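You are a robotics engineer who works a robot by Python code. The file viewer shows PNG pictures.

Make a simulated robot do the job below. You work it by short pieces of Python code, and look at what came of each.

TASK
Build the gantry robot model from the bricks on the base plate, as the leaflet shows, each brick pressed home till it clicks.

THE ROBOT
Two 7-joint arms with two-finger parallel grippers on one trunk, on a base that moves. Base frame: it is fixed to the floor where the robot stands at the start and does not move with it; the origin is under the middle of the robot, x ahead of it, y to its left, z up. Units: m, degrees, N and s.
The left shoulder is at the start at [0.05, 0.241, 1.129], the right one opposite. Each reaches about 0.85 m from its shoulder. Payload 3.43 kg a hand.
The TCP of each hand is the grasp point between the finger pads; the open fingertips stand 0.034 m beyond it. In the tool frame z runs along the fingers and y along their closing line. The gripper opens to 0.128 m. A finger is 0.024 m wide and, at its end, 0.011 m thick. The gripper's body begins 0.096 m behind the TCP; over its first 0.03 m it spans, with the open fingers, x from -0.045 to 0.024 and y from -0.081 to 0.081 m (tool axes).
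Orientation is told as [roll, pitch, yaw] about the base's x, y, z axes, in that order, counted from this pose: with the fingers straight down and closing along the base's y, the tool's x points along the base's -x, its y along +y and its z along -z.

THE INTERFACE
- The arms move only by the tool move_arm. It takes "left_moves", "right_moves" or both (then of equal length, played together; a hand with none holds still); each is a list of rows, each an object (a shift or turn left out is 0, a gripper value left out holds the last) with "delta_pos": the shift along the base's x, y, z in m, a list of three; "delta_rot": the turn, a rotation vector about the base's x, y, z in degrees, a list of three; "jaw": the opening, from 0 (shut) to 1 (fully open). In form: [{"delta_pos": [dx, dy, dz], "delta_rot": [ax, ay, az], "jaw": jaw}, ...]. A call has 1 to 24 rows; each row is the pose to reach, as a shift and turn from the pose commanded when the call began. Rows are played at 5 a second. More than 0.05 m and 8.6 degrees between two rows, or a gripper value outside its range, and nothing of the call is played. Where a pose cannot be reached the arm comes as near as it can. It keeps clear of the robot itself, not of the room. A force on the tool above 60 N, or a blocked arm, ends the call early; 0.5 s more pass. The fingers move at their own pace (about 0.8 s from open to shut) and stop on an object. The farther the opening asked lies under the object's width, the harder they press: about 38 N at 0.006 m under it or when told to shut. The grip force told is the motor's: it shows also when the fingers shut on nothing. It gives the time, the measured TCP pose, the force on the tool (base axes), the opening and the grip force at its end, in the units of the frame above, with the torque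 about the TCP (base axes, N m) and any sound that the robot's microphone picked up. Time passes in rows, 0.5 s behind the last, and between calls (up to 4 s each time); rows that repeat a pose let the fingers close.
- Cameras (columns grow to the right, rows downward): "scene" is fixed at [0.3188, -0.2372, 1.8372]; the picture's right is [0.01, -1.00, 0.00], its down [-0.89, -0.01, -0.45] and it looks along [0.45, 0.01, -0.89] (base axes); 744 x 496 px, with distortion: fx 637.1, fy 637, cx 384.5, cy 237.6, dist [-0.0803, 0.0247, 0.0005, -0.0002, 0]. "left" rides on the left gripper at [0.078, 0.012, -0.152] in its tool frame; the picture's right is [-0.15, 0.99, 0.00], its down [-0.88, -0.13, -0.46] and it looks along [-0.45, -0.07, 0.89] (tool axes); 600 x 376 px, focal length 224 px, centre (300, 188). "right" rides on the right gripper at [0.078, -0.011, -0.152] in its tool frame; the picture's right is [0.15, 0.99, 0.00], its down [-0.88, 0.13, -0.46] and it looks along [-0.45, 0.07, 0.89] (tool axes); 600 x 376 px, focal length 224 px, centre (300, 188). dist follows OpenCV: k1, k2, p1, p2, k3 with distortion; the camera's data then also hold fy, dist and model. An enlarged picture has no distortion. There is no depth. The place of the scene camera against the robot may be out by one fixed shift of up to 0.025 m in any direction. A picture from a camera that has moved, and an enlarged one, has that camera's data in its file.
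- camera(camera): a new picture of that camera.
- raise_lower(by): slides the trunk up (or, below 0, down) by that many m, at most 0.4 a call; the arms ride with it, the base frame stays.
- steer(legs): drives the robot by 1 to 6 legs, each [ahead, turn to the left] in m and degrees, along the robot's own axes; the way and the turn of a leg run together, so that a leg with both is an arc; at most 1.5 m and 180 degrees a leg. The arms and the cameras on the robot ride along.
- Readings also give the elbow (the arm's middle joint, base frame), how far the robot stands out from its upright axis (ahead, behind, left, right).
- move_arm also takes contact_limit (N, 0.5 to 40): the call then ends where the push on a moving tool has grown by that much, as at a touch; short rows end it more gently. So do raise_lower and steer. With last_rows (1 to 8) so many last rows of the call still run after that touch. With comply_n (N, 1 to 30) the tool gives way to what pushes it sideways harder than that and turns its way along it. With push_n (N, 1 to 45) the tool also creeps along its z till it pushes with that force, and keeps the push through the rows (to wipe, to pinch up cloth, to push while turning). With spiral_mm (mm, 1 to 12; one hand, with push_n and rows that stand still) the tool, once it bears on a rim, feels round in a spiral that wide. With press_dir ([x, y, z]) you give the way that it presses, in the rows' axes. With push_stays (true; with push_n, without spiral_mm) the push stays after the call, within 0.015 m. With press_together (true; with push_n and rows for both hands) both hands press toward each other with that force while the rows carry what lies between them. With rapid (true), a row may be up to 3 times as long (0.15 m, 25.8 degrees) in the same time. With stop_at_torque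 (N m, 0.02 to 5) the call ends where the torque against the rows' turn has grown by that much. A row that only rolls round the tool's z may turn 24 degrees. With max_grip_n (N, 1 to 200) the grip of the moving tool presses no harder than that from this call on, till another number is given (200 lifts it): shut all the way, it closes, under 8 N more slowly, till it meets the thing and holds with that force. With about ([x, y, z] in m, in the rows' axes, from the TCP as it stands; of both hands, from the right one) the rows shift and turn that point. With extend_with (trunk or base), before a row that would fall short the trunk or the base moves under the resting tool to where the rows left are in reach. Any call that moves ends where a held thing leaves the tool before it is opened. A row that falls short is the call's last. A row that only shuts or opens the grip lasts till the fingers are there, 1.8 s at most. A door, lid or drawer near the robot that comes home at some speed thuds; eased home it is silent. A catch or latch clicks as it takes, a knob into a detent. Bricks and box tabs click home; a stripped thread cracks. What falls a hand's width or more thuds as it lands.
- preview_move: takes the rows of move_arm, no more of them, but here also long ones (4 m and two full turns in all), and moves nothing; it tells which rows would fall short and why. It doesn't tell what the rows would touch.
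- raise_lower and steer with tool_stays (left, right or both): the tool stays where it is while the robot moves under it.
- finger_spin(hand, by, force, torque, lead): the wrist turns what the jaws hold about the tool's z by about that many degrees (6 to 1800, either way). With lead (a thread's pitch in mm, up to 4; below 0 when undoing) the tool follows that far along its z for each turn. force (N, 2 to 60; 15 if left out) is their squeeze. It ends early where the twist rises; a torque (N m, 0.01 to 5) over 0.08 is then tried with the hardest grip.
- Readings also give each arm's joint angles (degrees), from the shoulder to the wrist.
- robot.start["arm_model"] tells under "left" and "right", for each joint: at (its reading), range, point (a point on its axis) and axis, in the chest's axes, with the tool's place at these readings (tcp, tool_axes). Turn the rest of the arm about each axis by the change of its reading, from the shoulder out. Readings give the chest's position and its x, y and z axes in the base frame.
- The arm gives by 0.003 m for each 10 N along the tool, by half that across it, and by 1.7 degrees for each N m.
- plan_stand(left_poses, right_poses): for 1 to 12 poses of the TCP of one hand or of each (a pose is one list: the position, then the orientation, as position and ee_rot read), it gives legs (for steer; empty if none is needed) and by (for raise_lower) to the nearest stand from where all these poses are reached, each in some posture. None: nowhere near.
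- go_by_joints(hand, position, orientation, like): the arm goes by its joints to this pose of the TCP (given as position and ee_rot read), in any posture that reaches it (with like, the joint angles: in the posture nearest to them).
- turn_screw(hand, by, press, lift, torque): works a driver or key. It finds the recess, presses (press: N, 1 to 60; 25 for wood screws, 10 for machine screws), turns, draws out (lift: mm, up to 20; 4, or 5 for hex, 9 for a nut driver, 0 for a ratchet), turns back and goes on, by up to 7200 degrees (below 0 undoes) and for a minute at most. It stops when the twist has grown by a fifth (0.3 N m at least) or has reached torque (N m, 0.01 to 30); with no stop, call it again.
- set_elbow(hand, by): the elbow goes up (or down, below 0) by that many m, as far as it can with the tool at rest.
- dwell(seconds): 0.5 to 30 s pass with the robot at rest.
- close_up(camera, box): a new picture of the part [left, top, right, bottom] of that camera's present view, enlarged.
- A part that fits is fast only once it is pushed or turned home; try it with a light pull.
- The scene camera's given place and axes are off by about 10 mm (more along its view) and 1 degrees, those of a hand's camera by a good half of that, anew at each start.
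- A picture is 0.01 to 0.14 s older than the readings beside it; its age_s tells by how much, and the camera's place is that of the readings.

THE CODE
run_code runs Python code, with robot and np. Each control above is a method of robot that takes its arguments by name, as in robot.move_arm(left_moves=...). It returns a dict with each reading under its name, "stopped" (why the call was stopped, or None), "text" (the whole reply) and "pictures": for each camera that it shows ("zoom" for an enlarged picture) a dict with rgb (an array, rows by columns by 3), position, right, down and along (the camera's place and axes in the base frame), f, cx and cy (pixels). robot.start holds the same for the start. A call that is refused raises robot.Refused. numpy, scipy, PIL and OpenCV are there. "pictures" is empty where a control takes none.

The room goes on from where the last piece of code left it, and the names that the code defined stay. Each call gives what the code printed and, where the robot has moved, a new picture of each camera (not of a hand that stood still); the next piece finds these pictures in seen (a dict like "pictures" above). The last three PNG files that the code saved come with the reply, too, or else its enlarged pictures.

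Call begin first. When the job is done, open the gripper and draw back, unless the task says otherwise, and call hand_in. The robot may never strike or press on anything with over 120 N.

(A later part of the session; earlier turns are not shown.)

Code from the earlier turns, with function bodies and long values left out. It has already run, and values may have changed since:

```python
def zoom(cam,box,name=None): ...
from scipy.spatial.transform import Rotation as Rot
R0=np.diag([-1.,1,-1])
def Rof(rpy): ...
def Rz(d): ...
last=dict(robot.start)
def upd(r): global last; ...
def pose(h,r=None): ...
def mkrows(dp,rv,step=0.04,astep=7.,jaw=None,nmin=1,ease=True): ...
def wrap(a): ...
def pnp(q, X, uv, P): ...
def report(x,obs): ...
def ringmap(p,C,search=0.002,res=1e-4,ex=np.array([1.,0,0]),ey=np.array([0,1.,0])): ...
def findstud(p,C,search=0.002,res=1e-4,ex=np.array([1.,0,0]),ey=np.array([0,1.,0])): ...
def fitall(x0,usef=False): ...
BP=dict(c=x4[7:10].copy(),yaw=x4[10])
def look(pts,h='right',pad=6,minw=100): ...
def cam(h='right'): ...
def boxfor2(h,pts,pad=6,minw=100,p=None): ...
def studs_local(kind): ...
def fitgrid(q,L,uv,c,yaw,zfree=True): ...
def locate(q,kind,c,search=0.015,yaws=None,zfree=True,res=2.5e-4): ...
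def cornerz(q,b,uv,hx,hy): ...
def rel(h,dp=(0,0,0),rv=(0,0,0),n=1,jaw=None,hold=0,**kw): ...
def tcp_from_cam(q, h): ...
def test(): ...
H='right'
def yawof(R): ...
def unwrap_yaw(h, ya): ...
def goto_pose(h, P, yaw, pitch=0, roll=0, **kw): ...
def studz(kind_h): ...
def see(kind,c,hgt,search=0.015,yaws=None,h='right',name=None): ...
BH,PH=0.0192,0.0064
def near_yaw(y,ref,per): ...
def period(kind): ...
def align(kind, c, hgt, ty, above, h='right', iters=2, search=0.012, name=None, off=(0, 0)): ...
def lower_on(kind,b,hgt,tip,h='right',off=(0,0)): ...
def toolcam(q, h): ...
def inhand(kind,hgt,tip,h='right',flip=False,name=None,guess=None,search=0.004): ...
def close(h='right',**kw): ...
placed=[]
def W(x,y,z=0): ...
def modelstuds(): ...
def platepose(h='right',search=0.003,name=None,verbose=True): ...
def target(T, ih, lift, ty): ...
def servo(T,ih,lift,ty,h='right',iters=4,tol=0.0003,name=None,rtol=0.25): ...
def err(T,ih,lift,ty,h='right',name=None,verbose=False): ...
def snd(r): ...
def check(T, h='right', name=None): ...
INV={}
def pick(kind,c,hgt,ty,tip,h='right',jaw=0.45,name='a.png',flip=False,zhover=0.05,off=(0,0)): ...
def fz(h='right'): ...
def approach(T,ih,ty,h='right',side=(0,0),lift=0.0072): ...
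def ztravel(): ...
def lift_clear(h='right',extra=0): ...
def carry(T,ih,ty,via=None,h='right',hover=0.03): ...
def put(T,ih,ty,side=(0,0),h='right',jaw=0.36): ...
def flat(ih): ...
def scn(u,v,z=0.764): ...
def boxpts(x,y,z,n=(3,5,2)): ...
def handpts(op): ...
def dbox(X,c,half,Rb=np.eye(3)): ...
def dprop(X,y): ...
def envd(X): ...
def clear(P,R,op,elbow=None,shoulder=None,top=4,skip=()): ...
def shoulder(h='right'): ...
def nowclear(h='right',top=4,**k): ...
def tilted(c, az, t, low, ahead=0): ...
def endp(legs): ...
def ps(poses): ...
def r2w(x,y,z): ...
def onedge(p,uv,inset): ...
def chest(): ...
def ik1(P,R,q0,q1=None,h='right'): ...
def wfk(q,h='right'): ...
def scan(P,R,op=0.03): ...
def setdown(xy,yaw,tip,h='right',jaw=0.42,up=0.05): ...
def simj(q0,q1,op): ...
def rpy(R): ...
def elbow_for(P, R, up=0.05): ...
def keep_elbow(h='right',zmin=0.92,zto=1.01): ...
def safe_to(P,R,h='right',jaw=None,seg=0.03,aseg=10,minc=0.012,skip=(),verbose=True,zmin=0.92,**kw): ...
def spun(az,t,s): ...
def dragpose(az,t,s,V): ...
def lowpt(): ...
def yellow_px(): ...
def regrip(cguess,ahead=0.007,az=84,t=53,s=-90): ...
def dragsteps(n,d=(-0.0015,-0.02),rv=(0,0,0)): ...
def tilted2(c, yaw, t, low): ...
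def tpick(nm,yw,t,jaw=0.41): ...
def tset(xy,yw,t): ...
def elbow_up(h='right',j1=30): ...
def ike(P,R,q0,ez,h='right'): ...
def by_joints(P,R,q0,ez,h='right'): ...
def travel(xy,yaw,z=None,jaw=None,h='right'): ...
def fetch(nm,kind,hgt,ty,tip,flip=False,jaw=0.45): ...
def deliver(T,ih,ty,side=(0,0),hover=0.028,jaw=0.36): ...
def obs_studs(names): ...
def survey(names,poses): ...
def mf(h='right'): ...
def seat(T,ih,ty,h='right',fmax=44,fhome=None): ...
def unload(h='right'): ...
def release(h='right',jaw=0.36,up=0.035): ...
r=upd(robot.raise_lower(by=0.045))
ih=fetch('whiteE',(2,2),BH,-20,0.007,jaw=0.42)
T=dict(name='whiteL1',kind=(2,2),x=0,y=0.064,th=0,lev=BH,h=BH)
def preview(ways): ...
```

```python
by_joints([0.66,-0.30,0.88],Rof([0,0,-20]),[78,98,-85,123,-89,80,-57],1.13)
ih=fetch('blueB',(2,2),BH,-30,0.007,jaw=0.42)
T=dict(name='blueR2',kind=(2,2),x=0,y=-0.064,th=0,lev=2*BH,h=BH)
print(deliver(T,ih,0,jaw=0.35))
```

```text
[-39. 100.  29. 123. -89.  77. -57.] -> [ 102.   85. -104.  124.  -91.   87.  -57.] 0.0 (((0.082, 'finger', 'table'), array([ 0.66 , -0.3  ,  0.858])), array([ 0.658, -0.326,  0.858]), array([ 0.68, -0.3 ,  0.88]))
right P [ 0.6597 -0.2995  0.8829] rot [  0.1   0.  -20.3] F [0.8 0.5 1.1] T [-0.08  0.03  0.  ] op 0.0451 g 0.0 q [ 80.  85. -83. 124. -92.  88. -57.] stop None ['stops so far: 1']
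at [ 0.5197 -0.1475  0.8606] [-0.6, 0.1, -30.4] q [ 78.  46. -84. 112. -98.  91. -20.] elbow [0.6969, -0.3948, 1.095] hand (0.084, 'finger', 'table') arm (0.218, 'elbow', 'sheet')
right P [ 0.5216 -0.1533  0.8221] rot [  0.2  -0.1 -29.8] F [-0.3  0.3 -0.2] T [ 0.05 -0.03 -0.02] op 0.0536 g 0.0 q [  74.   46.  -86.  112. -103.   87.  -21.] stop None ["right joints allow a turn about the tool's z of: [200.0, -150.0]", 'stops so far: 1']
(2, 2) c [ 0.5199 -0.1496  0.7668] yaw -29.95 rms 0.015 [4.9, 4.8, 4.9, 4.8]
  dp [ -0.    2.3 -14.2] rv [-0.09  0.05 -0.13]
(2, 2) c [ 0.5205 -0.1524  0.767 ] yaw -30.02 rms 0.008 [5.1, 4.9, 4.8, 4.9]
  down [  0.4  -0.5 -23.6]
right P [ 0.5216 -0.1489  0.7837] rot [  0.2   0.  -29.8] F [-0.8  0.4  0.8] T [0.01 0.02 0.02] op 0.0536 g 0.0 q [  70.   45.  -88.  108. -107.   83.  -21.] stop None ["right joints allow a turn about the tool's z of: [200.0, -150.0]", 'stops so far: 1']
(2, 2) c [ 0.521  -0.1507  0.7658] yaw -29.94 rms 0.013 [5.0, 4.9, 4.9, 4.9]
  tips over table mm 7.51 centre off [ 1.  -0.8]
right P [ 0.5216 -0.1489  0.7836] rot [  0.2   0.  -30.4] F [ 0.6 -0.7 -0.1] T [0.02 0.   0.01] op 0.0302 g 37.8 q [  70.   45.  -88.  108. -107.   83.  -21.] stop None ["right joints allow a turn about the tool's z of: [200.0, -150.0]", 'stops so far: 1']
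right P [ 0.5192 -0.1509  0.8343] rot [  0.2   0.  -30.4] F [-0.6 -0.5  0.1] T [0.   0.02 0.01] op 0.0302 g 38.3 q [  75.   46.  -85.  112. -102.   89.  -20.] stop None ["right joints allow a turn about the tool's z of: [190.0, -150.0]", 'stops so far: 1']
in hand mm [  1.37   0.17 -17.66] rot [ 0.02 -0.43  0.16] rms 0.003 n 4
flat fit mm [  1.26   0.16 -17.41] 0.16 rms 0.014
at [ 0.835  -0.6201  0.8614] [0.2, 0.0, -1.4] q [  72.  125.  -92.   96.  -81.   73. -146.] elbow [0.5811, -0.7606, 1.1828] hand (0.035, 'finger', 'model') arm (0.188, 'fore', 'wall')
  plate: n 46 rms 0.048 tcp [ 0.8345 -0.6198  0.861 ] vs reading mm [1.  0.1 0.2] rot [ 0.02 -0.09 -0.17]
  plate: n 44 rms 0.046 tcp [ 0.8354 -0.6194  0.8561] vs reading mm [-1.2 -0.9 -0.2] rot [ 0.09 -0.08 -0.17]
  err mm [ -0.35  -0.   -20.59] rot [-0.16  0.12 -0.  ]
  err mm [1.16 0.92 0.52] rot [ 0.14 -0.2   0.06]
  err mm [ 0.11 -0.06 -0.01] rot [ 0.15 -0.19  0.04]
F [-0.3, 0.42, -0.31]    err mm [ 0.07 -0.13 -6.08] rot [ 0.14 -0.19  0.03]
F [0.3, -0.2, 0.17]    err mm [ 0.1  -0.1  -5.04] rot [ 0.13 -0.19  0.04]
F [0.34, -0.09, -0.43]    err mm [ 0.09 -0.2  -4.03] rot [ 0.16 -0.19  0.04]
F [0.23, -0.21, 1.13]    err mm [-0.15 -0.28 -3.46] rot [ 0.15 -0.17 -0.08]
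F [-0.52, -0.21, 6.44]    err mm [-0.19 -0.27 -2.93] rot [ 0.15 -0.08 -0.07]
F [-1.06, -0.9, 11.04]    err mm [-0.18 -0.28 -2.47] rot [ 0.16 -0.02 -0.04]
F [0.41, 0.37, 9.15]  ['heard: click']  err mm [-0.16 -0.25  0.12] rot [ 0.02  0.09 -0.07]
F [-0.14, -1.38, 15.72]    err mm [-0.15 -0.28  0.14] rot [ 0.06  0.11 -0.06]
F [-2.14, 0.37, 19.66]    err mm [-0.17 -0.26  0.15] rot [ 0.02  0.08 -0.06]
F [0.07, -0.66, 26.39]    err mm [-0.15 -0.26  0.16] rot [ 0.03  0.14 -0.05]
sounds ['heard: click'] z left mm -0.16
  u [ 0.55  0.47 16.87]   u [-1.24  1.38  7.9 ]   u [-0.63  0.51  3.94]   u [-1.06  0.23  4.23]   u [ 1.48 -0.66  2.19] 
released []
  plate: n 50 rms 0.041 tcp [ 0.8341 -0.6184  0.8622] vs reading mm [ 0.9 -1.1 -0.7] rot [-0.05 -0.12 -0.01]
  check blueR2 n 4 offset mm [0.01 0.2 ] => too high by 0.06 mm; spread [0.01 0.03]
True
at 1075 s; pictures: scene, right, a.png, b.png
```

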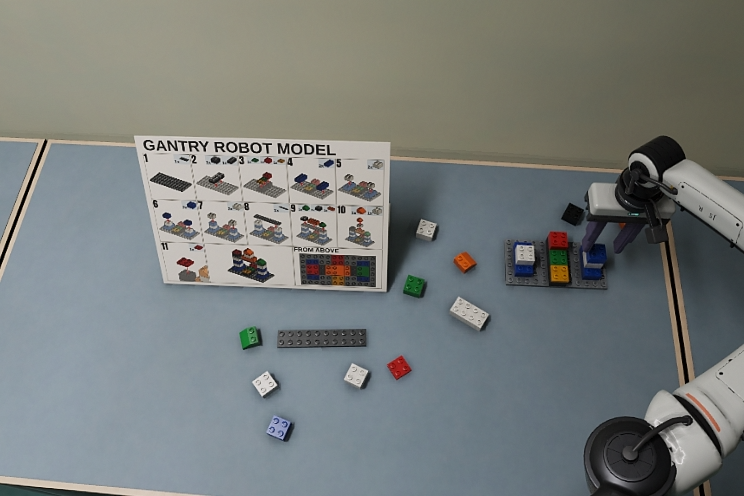

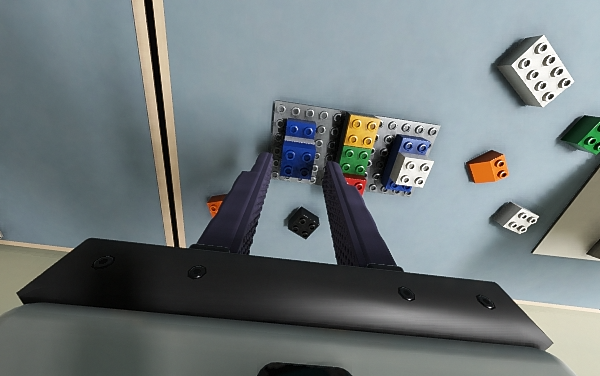

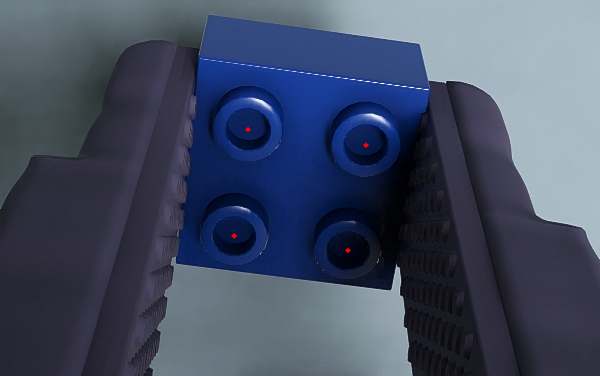

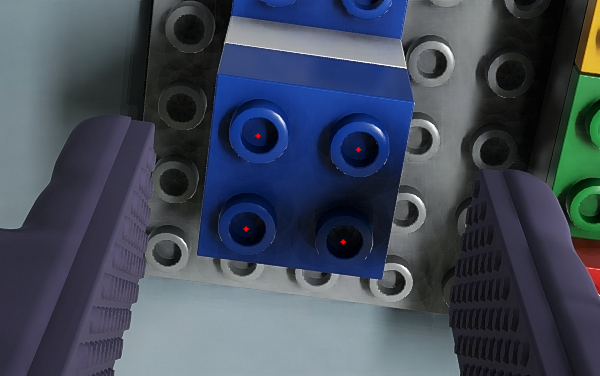

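```python
ih=fetch('blueA',(2,2),BH,-20,0.007,jaw=0.42)
T=dict(name='blueL2',kind=(2,2),x=0,y=0.064,th=0,lev=2*BH,h=BH)
print(deliver(T,ih,0,jaw=0.35))
```

```text
at [ 0.516  -0.0599  0.8798] [0.0, -0.2, -19.9] q [  78.   31.  -76.   91. -100.   98.  -38.] elbow [0.6565, -0.3231, 1.0772] hand (0.037, 'finger', 'model') arm (0.207, 'elbow', 'sheet')
right P [ 0.516  -0.0615  0.8228] rot [  0.3   0.4 -19.9] F [ 0.3 -0.5  0.3] T [-0.01  0.    0.02] op 0.0534 g 0.0 q [  73.   31.  -79.   90. -105.   92.  -39.] stop None ["right joints allow a turn about the tool's z of: [220.0, -130.0]", 'stops so far: 1']
(2, 2) c [ 0.5155 -0.0607  0.7665] yaw -19.9 rms 0.005 [5.0, 4.9, 4.8, 4.5]
  dp [ -0.1   0.1 -14.7] rv [-0.41 -0.35  0.1 ]
(2, 2) c [ 0.516  -0.0597  0.7671] yaw -19.85 rms 0.014 [5.2, 4.9, 4.7, 4.7]
  down [  0.1   0.2 -24.7]
right P [ 0.5163 -0.0605  0.7823] rot [  0.   -0.2 -20. ] F [-0.2  0.4 -0.2] T [0.   0.02 0.  ] op 0.0534 g 0.1 q [  70.   30.  -81.   87. -108.   88.  -40.] stop None ["right joints allow a turn about the tool's z of: [230.0, -130.0]", 'stops so far: 1']
(2, 2) c [ 0.5153 -0.0603  0.7673] yaw -19.8 rms 0.015 [5.1, 4.8, 4.7, 4.7]
  tips over table mm 6.16 centre off [-0.   0.5]
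right P [ 0.5163 -0.0603  0.7824] rot [  0.   -0.2 -20. ] F [-0.6 -0.2 -0.6] T [-0.02  0.02  0.  ] op 0.0304 g 38.5 q [  70.   30.  -81.   87. -108.   88.  -40.] stop None ["right joints allow a turn about the tool's z of: [230.0, -130.0]", 'stops so far: 1']
right P [ 0.516  -0.0603  0.8335] rot [  0.   -0.2 -20. ] F [ 0.  -0.1 -0.9] T [-0.05  0.    0.01] op 0.0304 g 37.9 q [  74.   31.  -78.   90. -104.   93.  -38.] stop None ["right joints allow a turn about the tool's z of: [220.0, -130.0]", 'stops so far: 1']
in hand mm [  0.19   0.11 -16.79] rot [ 0.38 -0.53  0.24] rms 0.008 n 4
flat fit mm [  0.06   0.1  -16.5 ] 0.17 rms 0.023
at [ 0.84   -0.4938  0.8815] [0.0, 0.2, -1.2] q [  66.  112.  -78.   98.  -83.   79. -128.] elbow [0.6385, -0.7104, 1.1721] hand (0.054, 'finger', 'model') arm (0.188, 'fore', 'wall')
  plate: n 41 rms 0.048 tcp [ 0.8396 -0.4935  0.8808] vs reading mm [ 0.4 -1.1 -0.6] rot [-0.01 -0.06 -0.07]
  plate: n 36 rms 0.044 tcp [ 0.8395 -0.4906  0.8543] vs reading mm [-0.8 -1.  -0.1] rot [ 0.01 -0.01 -0.05]
  err mm [  0.1   -0.76 -19.74] rot [ 0.04 -0.2   0.14]
  err mm [-0.96  0.22 -0.22] rot [-0.01  0.31 -0.37]
  err mm [-0.77  0.17 -0.28] rot [ 0.   -0.24  0.13]
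  err mm [ 0.22  0.28 -0.36] rot [-0.02 -0.16  0.14]
F [-0.44, 0.09, -0.26]    err mm [ 0.14  0.2  -5.32] rot [-0.   -0.2   0.13]
F [-0.03, 0.58, -0.13]    err mm [ 0.1   0.25 -4.35] rot [-0.01 -0.2   0.14]
F [0.66, 0.39, 0.69]    err mm [-0.2   0.06 -3.72] rot [-0.04 -0.19  0.14]
F [0.08, -0.51, 4.55]    err mm [-0.19  0.06 -3.31] rot [-0.04 -0.13  0.15]
F [-0.1, -0.63, 10.05]    err mm [-0.15  0.   -2.7 ] rot [-0.08 -0.04  0.16]
F [-0.04, -0.9, 10.2]    err mm [-0.15  0.01 -0.82] rot [-0.03 -0.06  0.15]
F [1.12, 0.3, 12.71]  ['heard: click']  err mm [-0.17  0.03 -0.04] rot [-0.17  0.11  0.16]
F [-1.25, -0.66, 19.47]    err mm [-0.19  0.03  0.  ] rot [-0.16  0.08  0.16]
F [-2.35, -1.0, 25.85]    err mm [-0.19  0.02  0.01] rot [-0.16  0.13  0.16]
sounds ['heard: click'] z left mm -0.01
  u [ 0.84  0.41 16.28]   u [-0.74  1.31  5.9 ]   u [ 1.1  -0.42  4.29]   u [ 1.16 -0.49  4.64]   u [-0.16  0.04  2.33] 
released []
  plate: n 45 rms 0.048 tcp [ 0.8393 -0.4919  0.8611] vs reading mm [ 0.3 -0.7 -0.9] rot [-0.1  -0.13  0.04]
  check blueL2 n 4 offset mm [0.07 0.02] => too high by 0.19 mm; spread [0.05 0.03]
True
at 1140 s; pictures: scene, right, a.png, b.png
```

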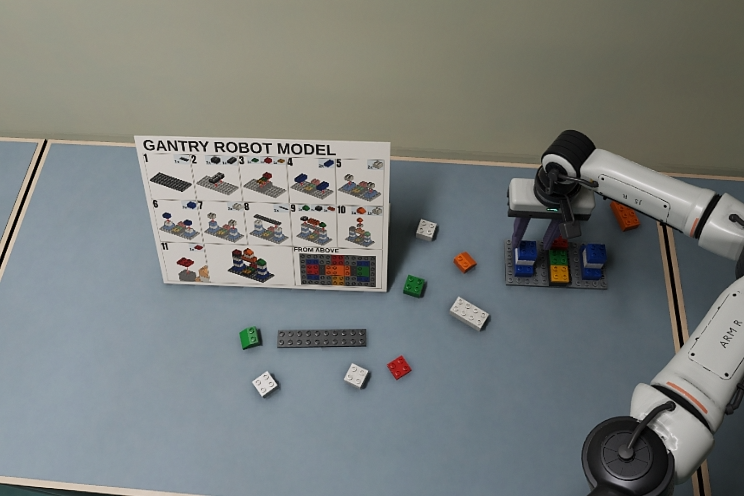

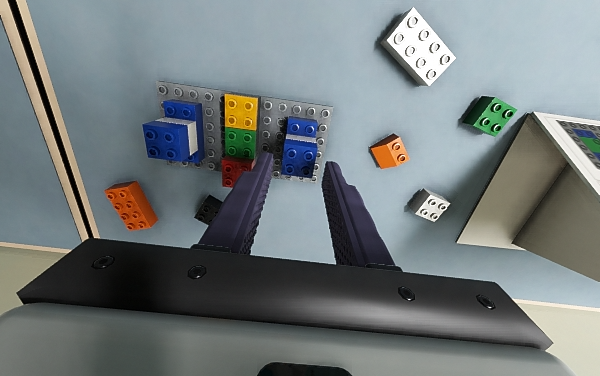

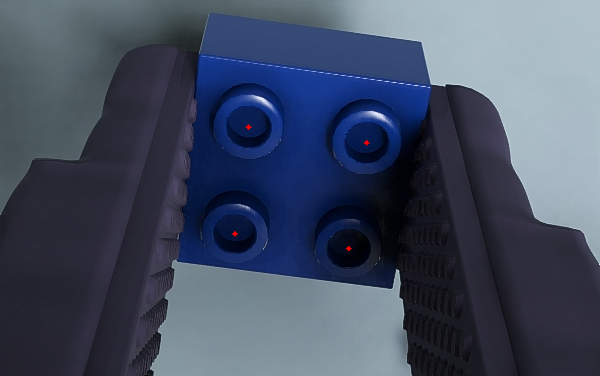

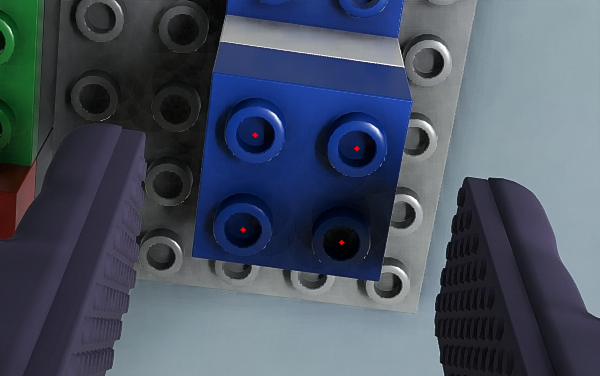

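```python
ih=fetch('whiteD',(2,2),BH,-23.8,0.007,jaw=0.42)
T=dict(name='whiteR3',kind=(2,2),x=0,y=-0.064,th=0,lev=3*BH,h=BH)
print(deliver(T,ih,0,jaw=0.35))
```

```text
at [ 0.6081 -0.1876  0.8798] [0.3, 0.0, -23.6] q [ 70.  60. -70. 113. -98.  96. -41.] elbow [0.7165, -0.4679, 1.0855] hand (0.035, 'finger', 'model') arm (0.194, 'fore', 'sheet')
right P [ 0.6094 -0.1858  0.822 ] rot [ -0.1  -0.2 -24. ] F [-0.5  0.8 -0.7] T [-0.03  0.03  0.02] op 0.0534 g 0.0 q [  64.   58.  -73.  110. -104.   90.  -42.] stop None ["right joints allow a turn about the tool's z of: [220.0, -130.0]", 'stops so far: 1']
(2, 2) c [ 0.6078 -0.1867  0.7666] yaw -23.82 rms 0.006 [5.6, 5.6, 5.2, 5.1]
  dp [  0.5  -0.7 -13.3] rv [0.23 0.02 0.29]
(2, 2) c [ 0.6085 -0.1855  0.7664] yaw -23.75 rms 0.009 [5.6, 5.3, 5.2, 5.0]
  down [ -0.6  -0.4 -24.3]
right P [ 0.6088 -0.1884  0.7836] rot [  0.2   0.1 -23.7] F [-0.9 -0.1  0.1] T [ 0.   -0.01 -0.02] op 0.0534 g 0.2 q [  60.   58.  -75.  108. -108.   85.  -43.] stop None ["right joints allow a turn about the tool's z of: [220.0, -130.0]", 'stops so far: 1']
(2, 2) c [ 0.6083 -0.1863  0.7648] yaw -23.77 rms 0.007 [5.4, 5.2, 5.1, 5.2]
  tips over table mm 7.8 centre off [-0.3  0.7]
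right P [ 0.6088 -0.1883  0.7835] rot [  0.2   0.1 -23.7] F [ 0.2  0.1 -0.6] T [ 0.01 -0.01  0.  ] op 0.0303 g 37.6 q [  60.   58.  -75.  108. -108.   85.  -43.] stop None ["right joints allow a turn about the tool's z of: [220.0, -130.0]", 'stops so far: 1']
right P [ 0.6078 -0.1869  0.834 ] rot [  0.3   0.  -23.7] F [-0.1  0.  -0.3] T [0.03 0.   0.02] op 0.0303 g 38.5 q [  65.   59.  -72.  111. -103.   91.  -42.] stop None ["right joints allow a turn about the tool's z of: [220.0, -130.0]", 'stops so far: 1']
in hand mm [ -0.01   0.14 -17.9 ] rot [ 0.26 -0.84  0.22] rms 0.015 n 4
flat fit mm [ -0.21   0.11 -17.43] 0.17 rms 0.031
at [ 0.8355 -0.6185  0.8802] [-0.1, 0.0, -1.9] q [  67.  126.  -88.   96.  -78.   72. -146.] elbow [0.5837, -0.7538, 1.2022] hand (0.035, 'finger', 'model') arm (0.188, 'fore', 'wall')
  plate: n 46 rms 0.045 tcp [ 0.8362 -0.6182  0.8799] vs reading mm [-0.5 -0.1  0.8] rot [ 0.07  0.03 -0.  ]
  plate: n 46 rms 0.047 tcp [ 0.8367 -0.6191  0.8753] vs reading mm [-0.1  0.1 -0.1] rot [ 0.03 -0.07 -0.02]
  err mm [  0.04  -0.23 -20.59] rot [ 0.02 -0.21 -0.15]
  err mm [ 0.46  0.21 -0.18] rot [ 0.03 -0.19 -0.12]
F [-0.39, 0.44, -0.31]    err mm [ 0.44  0.05 -5.22] rot [ 0.02 -0.19 -0.14]
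F [-0.03, -0.01, 0.27]    err mm [ 0.1   1.07 -4.43] rot [ 0.01 -0.2  -0.13]
F [0.06, 0.09, 0.16]    err mm [-0.03  0.32 -5.14] rot [ 0.02 -0.21 -0.15]
F [0.02, 0.24, -0.11]    err mm [-0.08  0.17 -4.11] rot [-0.01 -0.2  -0.15]
F [0.23, -0.16, 1.24]    err mm [ 0.06 -0.23 -3.6 ] rot [-0.   -0.15 -0.02]
F [-0.09, 0.14, 6.45]    err mm [ 0.06 -0.24 -3.17] rot [ 0.02 -0.09 -0.  ]
F [0.49, -0.08, 8.39]    err mm [ 0.06 -0.24 -1.76] rot [0.01 0.07 0.03]
F [0.07, -0.47, 12.96]  ['heard: click']  err mm [ 0.04 -0.23 -0.12] rot [0.01 0.12 0.03]
F [-0.88, 0.71, 17.4]    err mm [ 0.05 -0.2  -0.11] rot [-0.03  0.13  0.03]
F [-1.08, -0.75, 21.73]    err mm [ 0.05 -0.23 -0.08] rot [0.01 0.15 0.03]
F [0.54, 0.42, 25.76]    err mm [ 0.07 -0.21 -0.07] rot [-0.03  0.22  0.03]
sounds ['heard: click'] z left mm 0.07
  u [ 0.6   0.52 18.65]   u [-0.31 -0.49 10.21]   u [ 0.48 -0.36  3.92]   u [ 0.54 -0.54  2.1 ] 
released []
  plate: n 45 rms 0.042 tcp [ 0.8365 -0.6194  0.8811] vs reading mm [-0.1  1.4 -0.5] rot [ 0.09 -0.1  -0.19]
  check whiteR3 n 4 offset mm [-0.03  0.26] => too high by -0.01 mm; spread [0.03 0.02]
True
at 1197 s; pictures: scene, right, a.png, b.png
```

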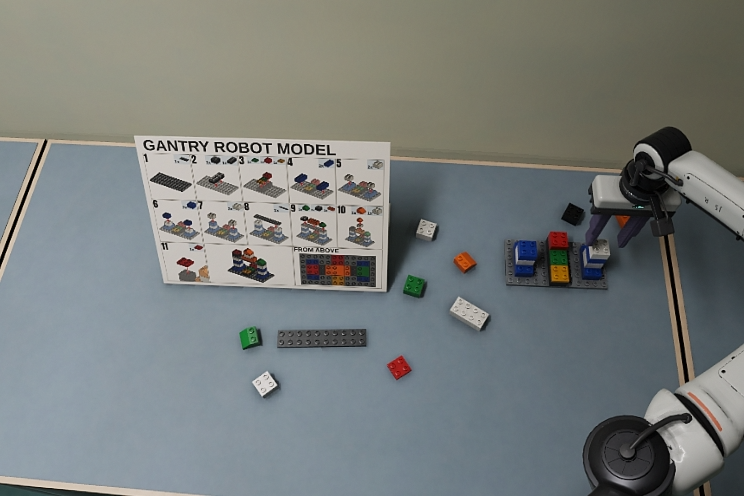

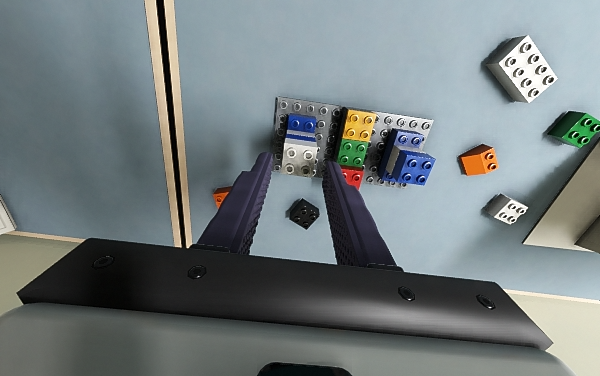

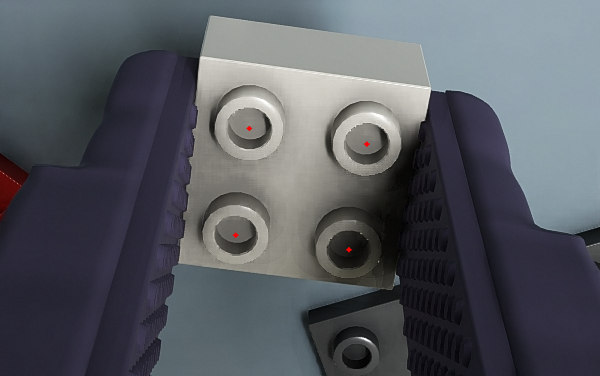

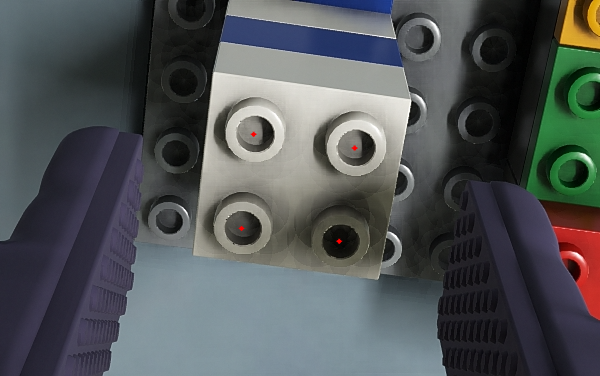

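```python
ih=fetch('whiteC',(2,2),BH,-50.5,0.007,jaw=0.42)
T=dict(name='whiteL3',kind=(2,2),x=0,y=0.064,th=0,lev=3*BH,h=BH)
print(deliver(T,ih,0,jaw=0.35))
```

```text
at [ 0.5883 -0.03    0.8985] [0.2, -0.4, -50.6] q [  76.   29.  -67.   76. -106.  102.  -23.] elbow [0.6501, -0.3188, 1.0785] hand (0.034, 'finger', 'model') arm (0.206, 'elbow', 'sheet')
right P [ 0.5884 -0.0276  0.8199] rot [  0.    0.2 -50.6] F [-0.7  0.3  0. ] T [0.01 0.01 0.  ] op 0.0536 g 0.1 q [  69.   29.  -70.   73. -110.   93.  -25.] stop None ["right joints allow a turn about the tool's z of: [210.0, -150.0]", 'stops so far: 1']
(2, 2) c [ 0.5892 -0.0291  0.7671] yaw 39.58 rms 0.008 [5.1, 5.5, 5.1, 5.4]
  dp [  1.2  -1.9 -12.7] rv [-0.2  -0.28  0.05]
(2, 2) c [ 0.5883 -0.0284  0.7666] yaw 39.48 rms 0.009 [4.9, 5.4, 5.1, 5.3]
  down [  0.4   0.5 -24.3]
right P [ 0.5893 -0.0294  0.7828] rot [  0.1  -0.4 -50.4] F [0.4 1.  0.9] T [0.   0.03 0.02] op 0.0536 g 0.1 q [  66.   28.  -72.   70. -112.   89.  -26.] stop None ["right joints allow a turn about the tool's z of: [220.0, -140.0]", 'stops so far: 1']
(2, 2) c [ 0.5889 -0.0299  0.7671] yaw 39.51 rms 0.02 [4.8, 5.2, 4.9, 5.3]
  tips over table mm 5.6 centre off [ 0.2 -0. ]
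right P [ 0.5893 -0.0294  0.7829] rot [  0.1  -0.4 -50.4] F [ 0.5 -0.3 -0.3] T [ 0.01 -0.01 -0.01] op 0.0306 g 37.5 q [  66.   28.  -72.   70. -112.   89.  -26.] stop None ["right joints allow a turn about the tool's z of: [220.0, -140.0]", 'stops so far: 1']
right P [ 0.5894 -0.0297  0.8336] rot [  0.1  -0.4 -50.4] F [ 0.2 -1.5  0. ] T [0.03 0.   0.03] op 0.0306 g 38.1 q [  70.   29.  -70.   74. -109.   95.  -24.] stop None ["right joints allow a turn about the tool's z of: [210.0, -150.0]", 'stops so far: 1']
in hand mm [  0.43   0.1  -16.14] rot [ 0.14 -0.55  0.01] rms 0.004 n 4
flat fit mm [  0.31   0.08 -15.86] -0.01 rms 0.019
at [ 0.839  -0.4925  0.8991] [-0.3, 0.3, -0.9] q [  57.  113.  -70.   99.  -79.   78. -128.] elbow [0.635, -0.7091, 1.1965] hand (0.054, 'finger', 'model') arm (0.184, 'fore', 'sheet')
  plate: n 44 rms 0.051 tcp [ 0.8391 -0.4922  0.8987] vs reading mm [ 1.  -0.6 -0. ] rot [ 0.02 -0.1  -0.09]
  plate: n 41 rms 0.056 tcp [ 0.8396 -0.4908  0.8741] vs reading mm [ 0.4  0.3 -0.2] rot [ 0.08 -0.06 -0.08]
  err mm [ -0.59  -0.7  -20.98] rot [-0.31  0.24  0.25]
  err mm [ 0.95  1.04 -0.01] rot [-0.23 -0.25 -0.24]
  err mm [ 0.89 -0.19  0.07] rot [-0.25 -0.26 -0.23]
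  err mm [-0.14 -0.2   0.1 ] rot [-0.25 -0.27 -0.23]
F [0.22, 0.19, -0.31]    err mm [ 0.01 -0.21 -6.  ] rot [-0.24 -0.26 -0.23]
F [0.47, -0.33, 0.25]    err mm [-0.29  0.17 -3.87] rot [-0.22 -0.19 -0.14]
F [0.41, -0.11, 1.75]    err mm [-0.33  0.14 -3.66] rot [-0.27 -0.2  -0.1 ]
F [-0.02, 0.0, 4.5]    err mm [-0.33  0.12 -3.26] rot [-0.27 -0.16 -0.05]
F [-0.53, -0.95, 8.85]    err mm [-0.33  0.1  -2.94] rot [-0.28 -0.11 -0.02]
F [-0.98, -0.5, 10.0]    err mm [-0.34  0.11 -1.06] rot [0.09 0.04 0.12]
F [-0.56, -1.21, 13.22]  ['heard: click']  err mm [-0.3   0.11 -0.01] rot [-0.05  0.15  0.09]
F [-1.51, 0.54, 18.91]    err mm [-0.35  0.14  0.03] rot [-0.09  0.09  0.09]
F [-0.16, 1.71, 24.31]    err mm [-0.33  0.15  0.14] rot [-0.11  0.15  0.1 ]
sounds ['heard: click'] z left mm -0.14
  u [ 0.77  0.09 15.87]   u [-1.01  1.08  7.62]   u [1.97 0.63 1.93] 
released []
  plate: n 43 rms 0.058 tcp [ 0.8394 -0.4915  0.8796] vs reading mm [ 0.5  0.1 -0.5] rot [-0.09 -0.07 -0.29]
  check whiteL3 n 4 offset mm [ 0.07 -0.03] => too high by 0.17 mm; spread [0.01 0.01]
True
at 1261 s; pictures: scene, right, a.png, b.png
```

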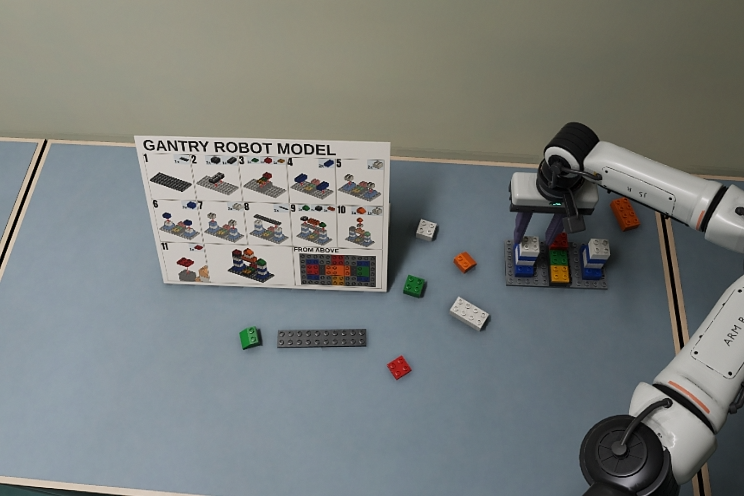

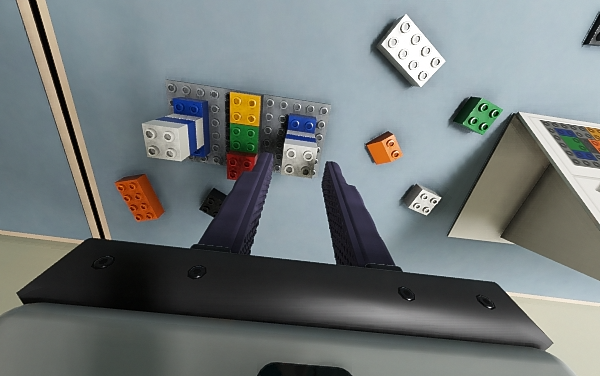

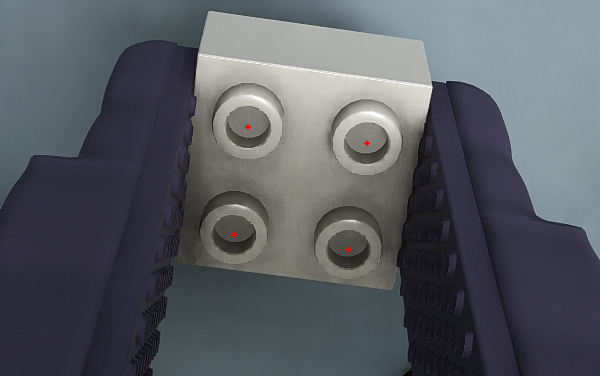

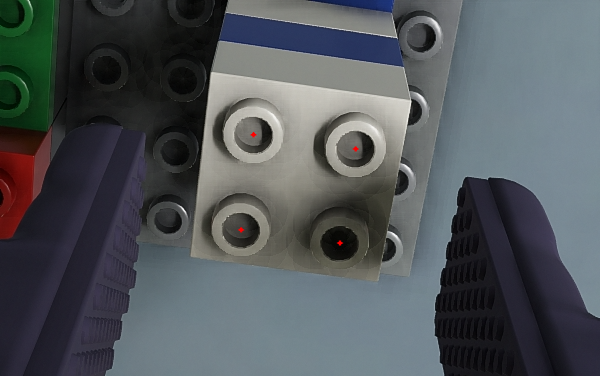

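```python
survey(['whiteR3','whiteL3','blueR','blueL'],[([0.89,-0.45,0.90],-10),([0.89,-0.66,0.90],-10)])
travel([0.676,-0.12],-88,0.90,jaw=0.45)
goto_pose(H,[0.676,-0.12,0.84],-88,hold=1)
INV['p210']=see((10,2),[0.676,-0.12],PH,search=0.012,name='c.png')
```

```text
at [ 0.8896 -0.4505  0.9027] [-0.4, 0.1, -9.8] q [  58.  100.  -64.   84.  -84.   85. -121.] elbow [0.6801, -0.6599, 1.1616] hand (0.038, 'finger', 'model') arm (0.14, 'fore', 'wall')
at [ 0.8883 -0.6596  0.9002] [0.3, 0.0, -10.1] q [  62.  121.  -84.   77.  -71.   76. -151.] elbow [0.6059, -0.7391, 1.2042] hand (0.04, 'finger', 'model') arm (0.133, 'fore', 'wall')
whiteR3 dz mm [0.21 0.13 0.22 0.15] dxy [-0.11  0.28]
whiteL3 dz mm [0.09 0.11 0.04 0.06] dxy [ 0.04 -0.07]
blueR dz mm [0.11 0.23] dxy [-0.04  0.08]
blueL dz mm [ 0.   -0.02] dxy [-0.05 -0.07]
at [ 0.6754 -0.1192  0.9008] [0.3, -0.1, -88.1] q [  70.   48.  -60.   88. -104.  104.    7.] elbow [0.704, -0.4093, 1.0672] hand (0.026, 'finger', 'sheet') arm (0.157, 'fore', 'wall')
(10, 2) c [ 0.678  -0.1208  0.7531] yaw -87.38 rms 0.094 [3.5, 3.9, 3.9, 4.0, 4.2, 4.2, 4.2, 4.1, 4.4, 4.3, 4.1, 4.1, 4.0, 4.1, 3.8, 3.8, 3.8, 3.8, 3.4, 3.5]
at 1288 s; pictures: scene, right, a.png, b.png, c.png
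```

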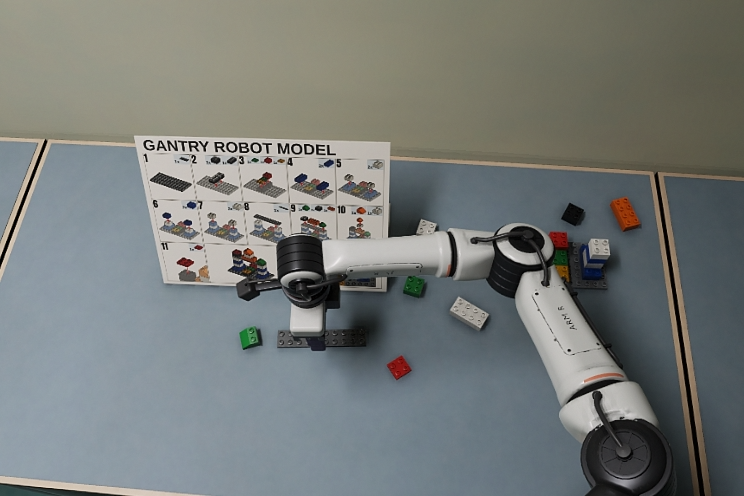

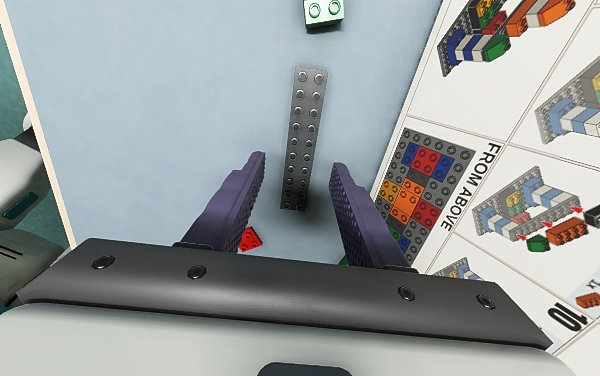

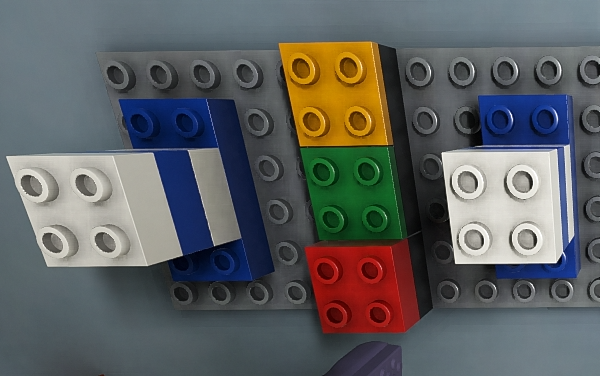

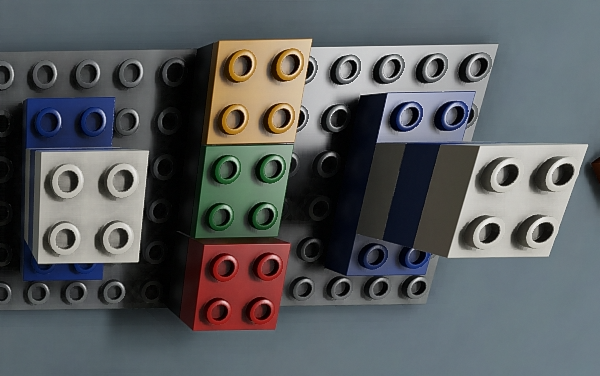

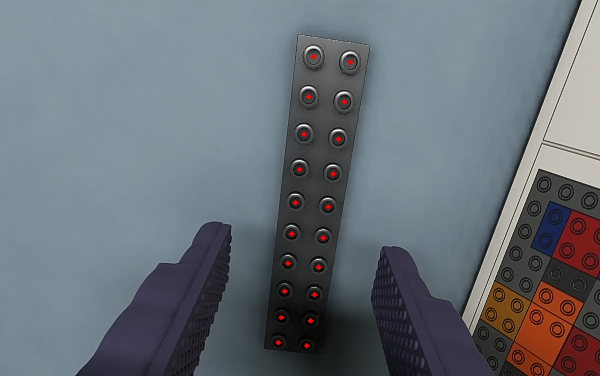

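```python
def target(T,ih,lift,ty):
    rv=ih['rv'].copy()
    if ih.get('exact'): rv[0]=0
    else: rv[:2]=0
    M=Rz(BP['yaw']+ty)@Rot.from_rotvec(rv,degrees=True).as_matrix().T
    o=T.get('o',(0,0))
    return W(T['x']+o[0],T['y']+o[1],T['lev']+T['h']+lift)-M@ih['c'],M@R0
ih=pick((10,2),INV['p210']['c'],PH,-87.4,0.001,zhover=0.04)
ih['exact']=True
```

```text
right P [ 0.6797 -0.1228  0.8161] rot [ -0.5   0.2 -87.1] F [ 0.6 -0.1  0.8] T [ 0.02 -0.02  0.04] op 0.0574 g 0.2 q [  62.   49.  -63.   86. -108.   93.    4.] stop None ["right joints allow a turn about the tool's z of: [170.0, -170.0]", 'stops so far: 1']
(10, 2) c [ 0.678  -0.1202  0.752 ] yaw -87.45 rms 0.093 [3.6, 3.8, 4.0, 4.0, 4.3, 4.1, 4.3, 4.2, 4.3, 4.2, 4.1, 4.0, 4.0, 4.0, 3.6, 3.8, 3.9, 4.0, 3.5, 3.5]
  dp [ -0.5   0.9 -21.2] rv [-0.42 -0.6  -0.25]
(10, 2) c [ 0.6787 -0.1198  0.7547] yaw -87.45 rms 0.072 [3.7, 4.1, 4.1, 4.1, 4.4, 4.4, 4.3, 4.2, 4.2, 4.1, 4.1, 3.9, 3.9, 3.9, 4.3, 3.6, 4.1, 4.2, 3.5, 3.7]
  down [  0.4   0.2 -16.9]
right P [ 0.6795 -0.1189  0.7797] rot [  0.4  -0.1 -87.5] F [ 0.2  0.9 -0.4] T [-0.02  0.01 -0.02] op 0.0574 g 0.0 q [  59.   47.  -65.   83. -111.   90.    4.] stop None ["right joints allow a turn about the tool's z of: [190.0, -170.0]", 'stops so far: 1']
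(10, 2) c [ 0.6793 -0.1206  0.7529] yaw -87.35 rms 0.052 [3.7, 4.2, 4.2, 4.2, 4.4, 4.4, 4.3, 4.3, 4.1, 4.2, 4.1, 4.1, 3.7, 3.8, 4.1, 4.2, 4.1, 4.1, 3.5, 3.5]
  tips over table mm 2.48 centre off [ 0.7 -0.2]
right P [ 0.6795 -0.1189  0.7796] rot [  0.4  -0.1 -87.5] F [ 0.8  0.6 -0.7] T [0.03 0.   0.01] op 0.0306 g 38.6 q [  59.   47.  -65.   83. -111.   90.    4.] stop None ["right joints allow a turn about the tool's z of: [190.0, -170.0]", 'stops so far: 1']
right P [ 0.6795 -0.1201  0.8285] rot [  0.4  -0.1 -87.5] F [ 0.4  0.7 -0.4] T [0.01 0.   0.01] op 0.0306 g 38.2 q [  63.   48.  -63.   86. -108.   95.    5.] stop None ["right joints allow a turn about the tool's z of: [180.0, -170.0]", 'stops so far: 1']
in hand mm [  0.73   0.12 -25.43] rot [-0.3   0.11  0.  ] rms 0.044 n 19
at 1295 s; pictures: scene, right, a.png
```

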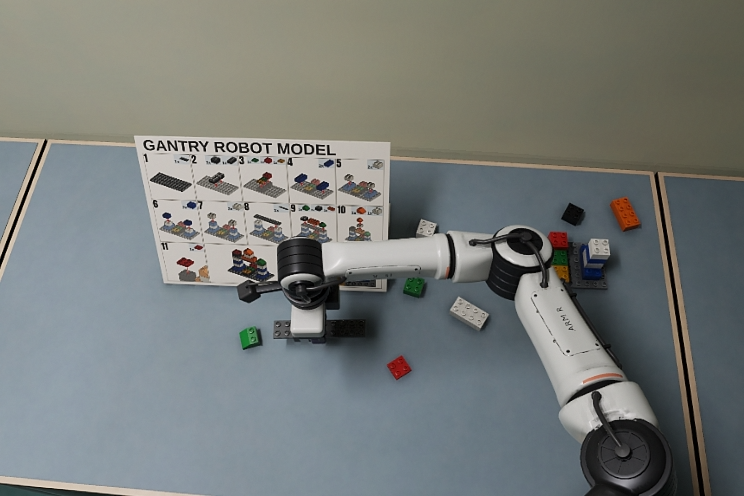

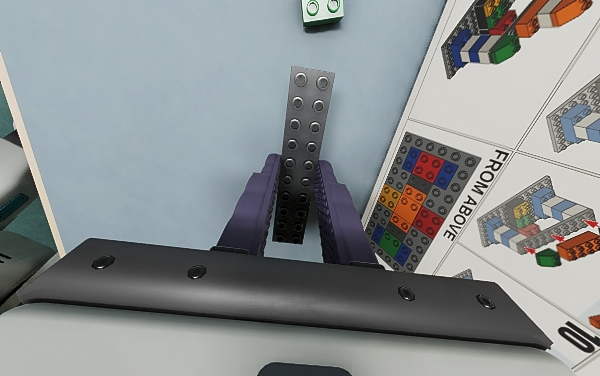

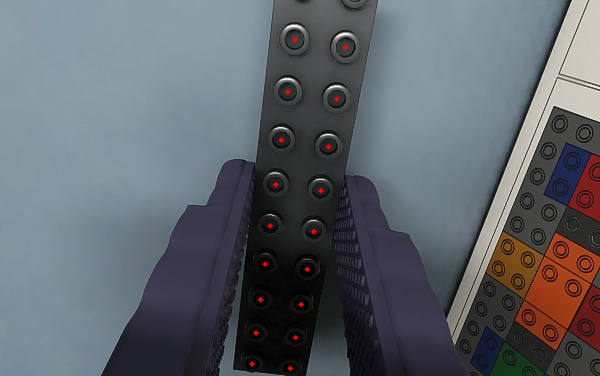

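```python
HIDE=[]
_modelstuds=modelstuds
def modelstuds():
    M=_modelstuds()
    for T_ in placed:
        if T_['name'] in HIDE:
            X=W(T_['x'],T_['y'],T_['lev']+T_['h']);M=M[~((np.abs(M[:,2]-X[2])<0.001)&(np.linalg.norm(M[:,:2]-X[:2],axis=1)<0.03))]
    return M
HIDE=['whiteR3','whiteL3']
T=dict(name='beam',kind=(10,2),x=0,y=0,th=-90,lev=4*BH,h=PH,nst=8,fhome=32,o=(0,0.0001));ty=-90
Pt,Rt=target(T,ih,0.025,ty);print(Pt)
lift_clear();travel([0.70,-0.42],-90,0.90);travel(Pt,yawof(Rt),0.90)
P,R,q=platepose(name='a.png');d=Pt-P;rv=Rot.from_matrix(Rt@R.T).as_rotvec(degrees=True)
rows=mkrows(d,rv,0.012,3,nmin=2);r=upd(robot.move_arm(right_moves=rows+rows[-1:],contact_limit=5))
ih=inhand((10,2),PH,0.0024,guess=ih['c']);ih['exact']=True
approach(T,ih,ty)
```

```text
[ 0.8378 -0.5543  0.8869]
at [ 0.6998 -0.4198  0.8998] [0.2, 0.0, -89.9] q [ 54. 114. -63. 129. -84.  76.  -8.] elbow [0.6365, -0.7061, 1.2047] hand (0.102, 'finger', 'sheet') arm (0.202, 'fore', 'sheet')
at [ 0.8385 -0.5539  0.8996] [0.0, -0.2, -91.7] q [ 57. 121. -76.  98. -76.  74. -47.] elbow [0.6063, -0.7306, 1.2131] hand (0.036, 'finger', 'model') arm (0.188, 'fore', 'wall')
  plate: n 23 rms 0.056 tcp [ 0.8388 -0.5544  0.8998] vs reading mm [ 0.9 -0.4  0.3] rot [-0.06  0.   -0.25]
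in hand mm [  0.73   0.11 -25.48] rot [-0.3   0.11 -0.01] rms 0.038 n 19
  plate: n 24 rms 0.043 tcp [ 0.8378 -0.5556  0.8865] vs reading mm [ 0.3 -0.6  0.6] rot [-0.12 -0.07 -0.25]
  err mm [  0.     0.97 -17.33] rot [-0.38  0.1  -0.25]
  err mm [ 0.24 -0.02 -0.4 ] rot [ 0.18 -0.01  0.24]
at 1313 s; pictures: scene, right, a.png
```

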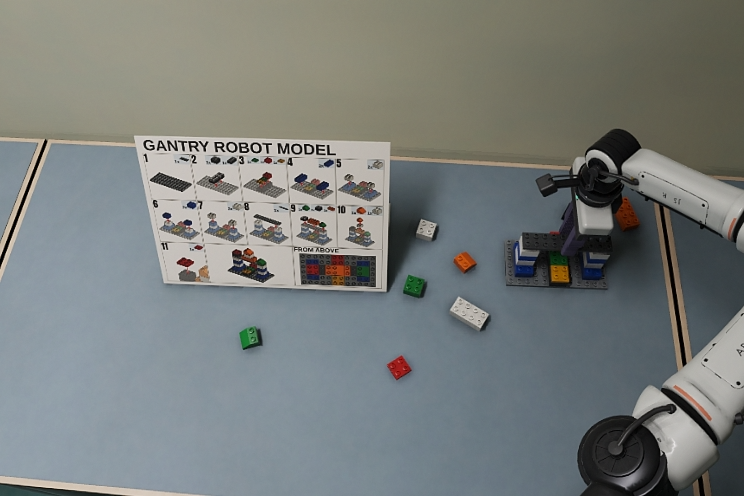

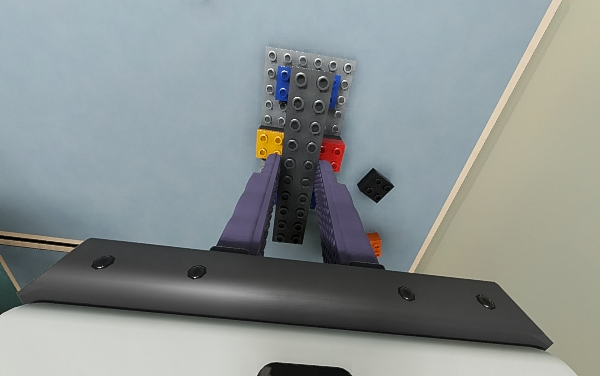

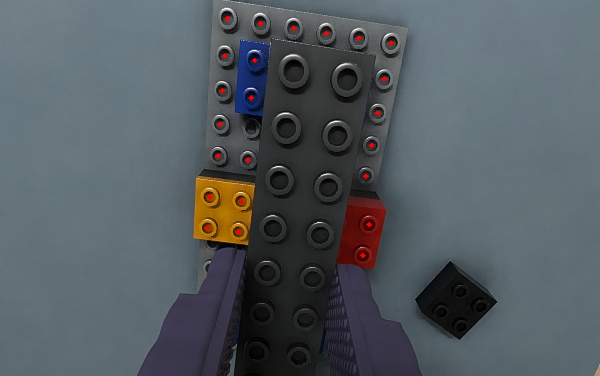

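```python
def beamstate():
    P,R,q=platepose(verbose=False);i2=inhand((10,2),PH,0.0024,guess=ih['c']);M=R@R0;out=[]
    for sx,sy in((-0.064,0.064),(0.064,-0.064)):
        X=P+M@(i2['c']+i2['R']@np.array([sx,0,0]));out.append(Rz(-BP['yaw'])@(X-W(0,sy,4*BH+PH))*1000)
    print('   left end',np.round(out[0],2),'right end',np.round(out[1],2),'F',mf());return np.array(out)
E=beamstate()
for k in range(6):
    m=E.mean(0);yaw_e=np.degrees((E[0,0]-E[1,0])/128)
    d=np.array([-m[0]*0.0005 if abs(m[0])>0.3 else 0,-m[1]*0.0005 if abs(m[1])>0.3 else 0,-0.0012])
    r=rel(H,d,[0,0,yaw_e*0.5 if abs(yaw_e)>0.2 else 0],n=3,hold=2);print(snd(r));E=beamstate()
    if fz()>3: break
```

```text
in hand mm [  0.73   0.11 -25.46] rot [-0.27  0.12 -0.01] rms 0.039 n 19
   left end [0.02 0.16 7.42] right end [-0.51  0.16  7.81] F [0.6 0.7 0.1]
[]
in hand mm [  0.74   0.11 -25.5 ] rot [-0.25  0.1  -0.  ] rms 0.031 n 19
   left end [-0.15  0.32  6.21] right end [-0.59  0.32  6.8 ] F [0.12 0.43 0.03]
[]
in hand mm [  0.73   0.11 -25.45] rot [-0.26  0.13 -0.01] rms 0.037 n 19
   left end [-0.15  0.4   5.2 ] right end [-0.62  0.4   5.75] F [-0.18  0.36 -0.2 ]
[]
in hand mm [  0.74   0.11 -25.5 ] rot [-0.27  0.09 -0.01] rms 0.031 n 19
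   left end [0.08 0.31 3.65] right end [0.15 0.31 4.05] F [-0.12 -0.31  0.53]
[]
in hand mm [  0.74   0.11 -25.49] rot [-0.24  0.1  -0.01] rms 0.032 n 19
   left end [0.1  0.34 3.49] right end [0.14 0.35 4.03] F [-0.22  0.08  2.03]
[]
in hand mm [  0.74   0.11 -25.5 ] rot [-0.24  0.09 -0.  ] rms 0.031 n 19
   left end [0.09 0.36 3.37] right end [0.13 0.36 3.91] F [-0.21 -0.1   4.64]
at 1319 s; pictures: scene, right, 1954_zoom.png, 1957_zoom.png, 1958_zoom.png
```

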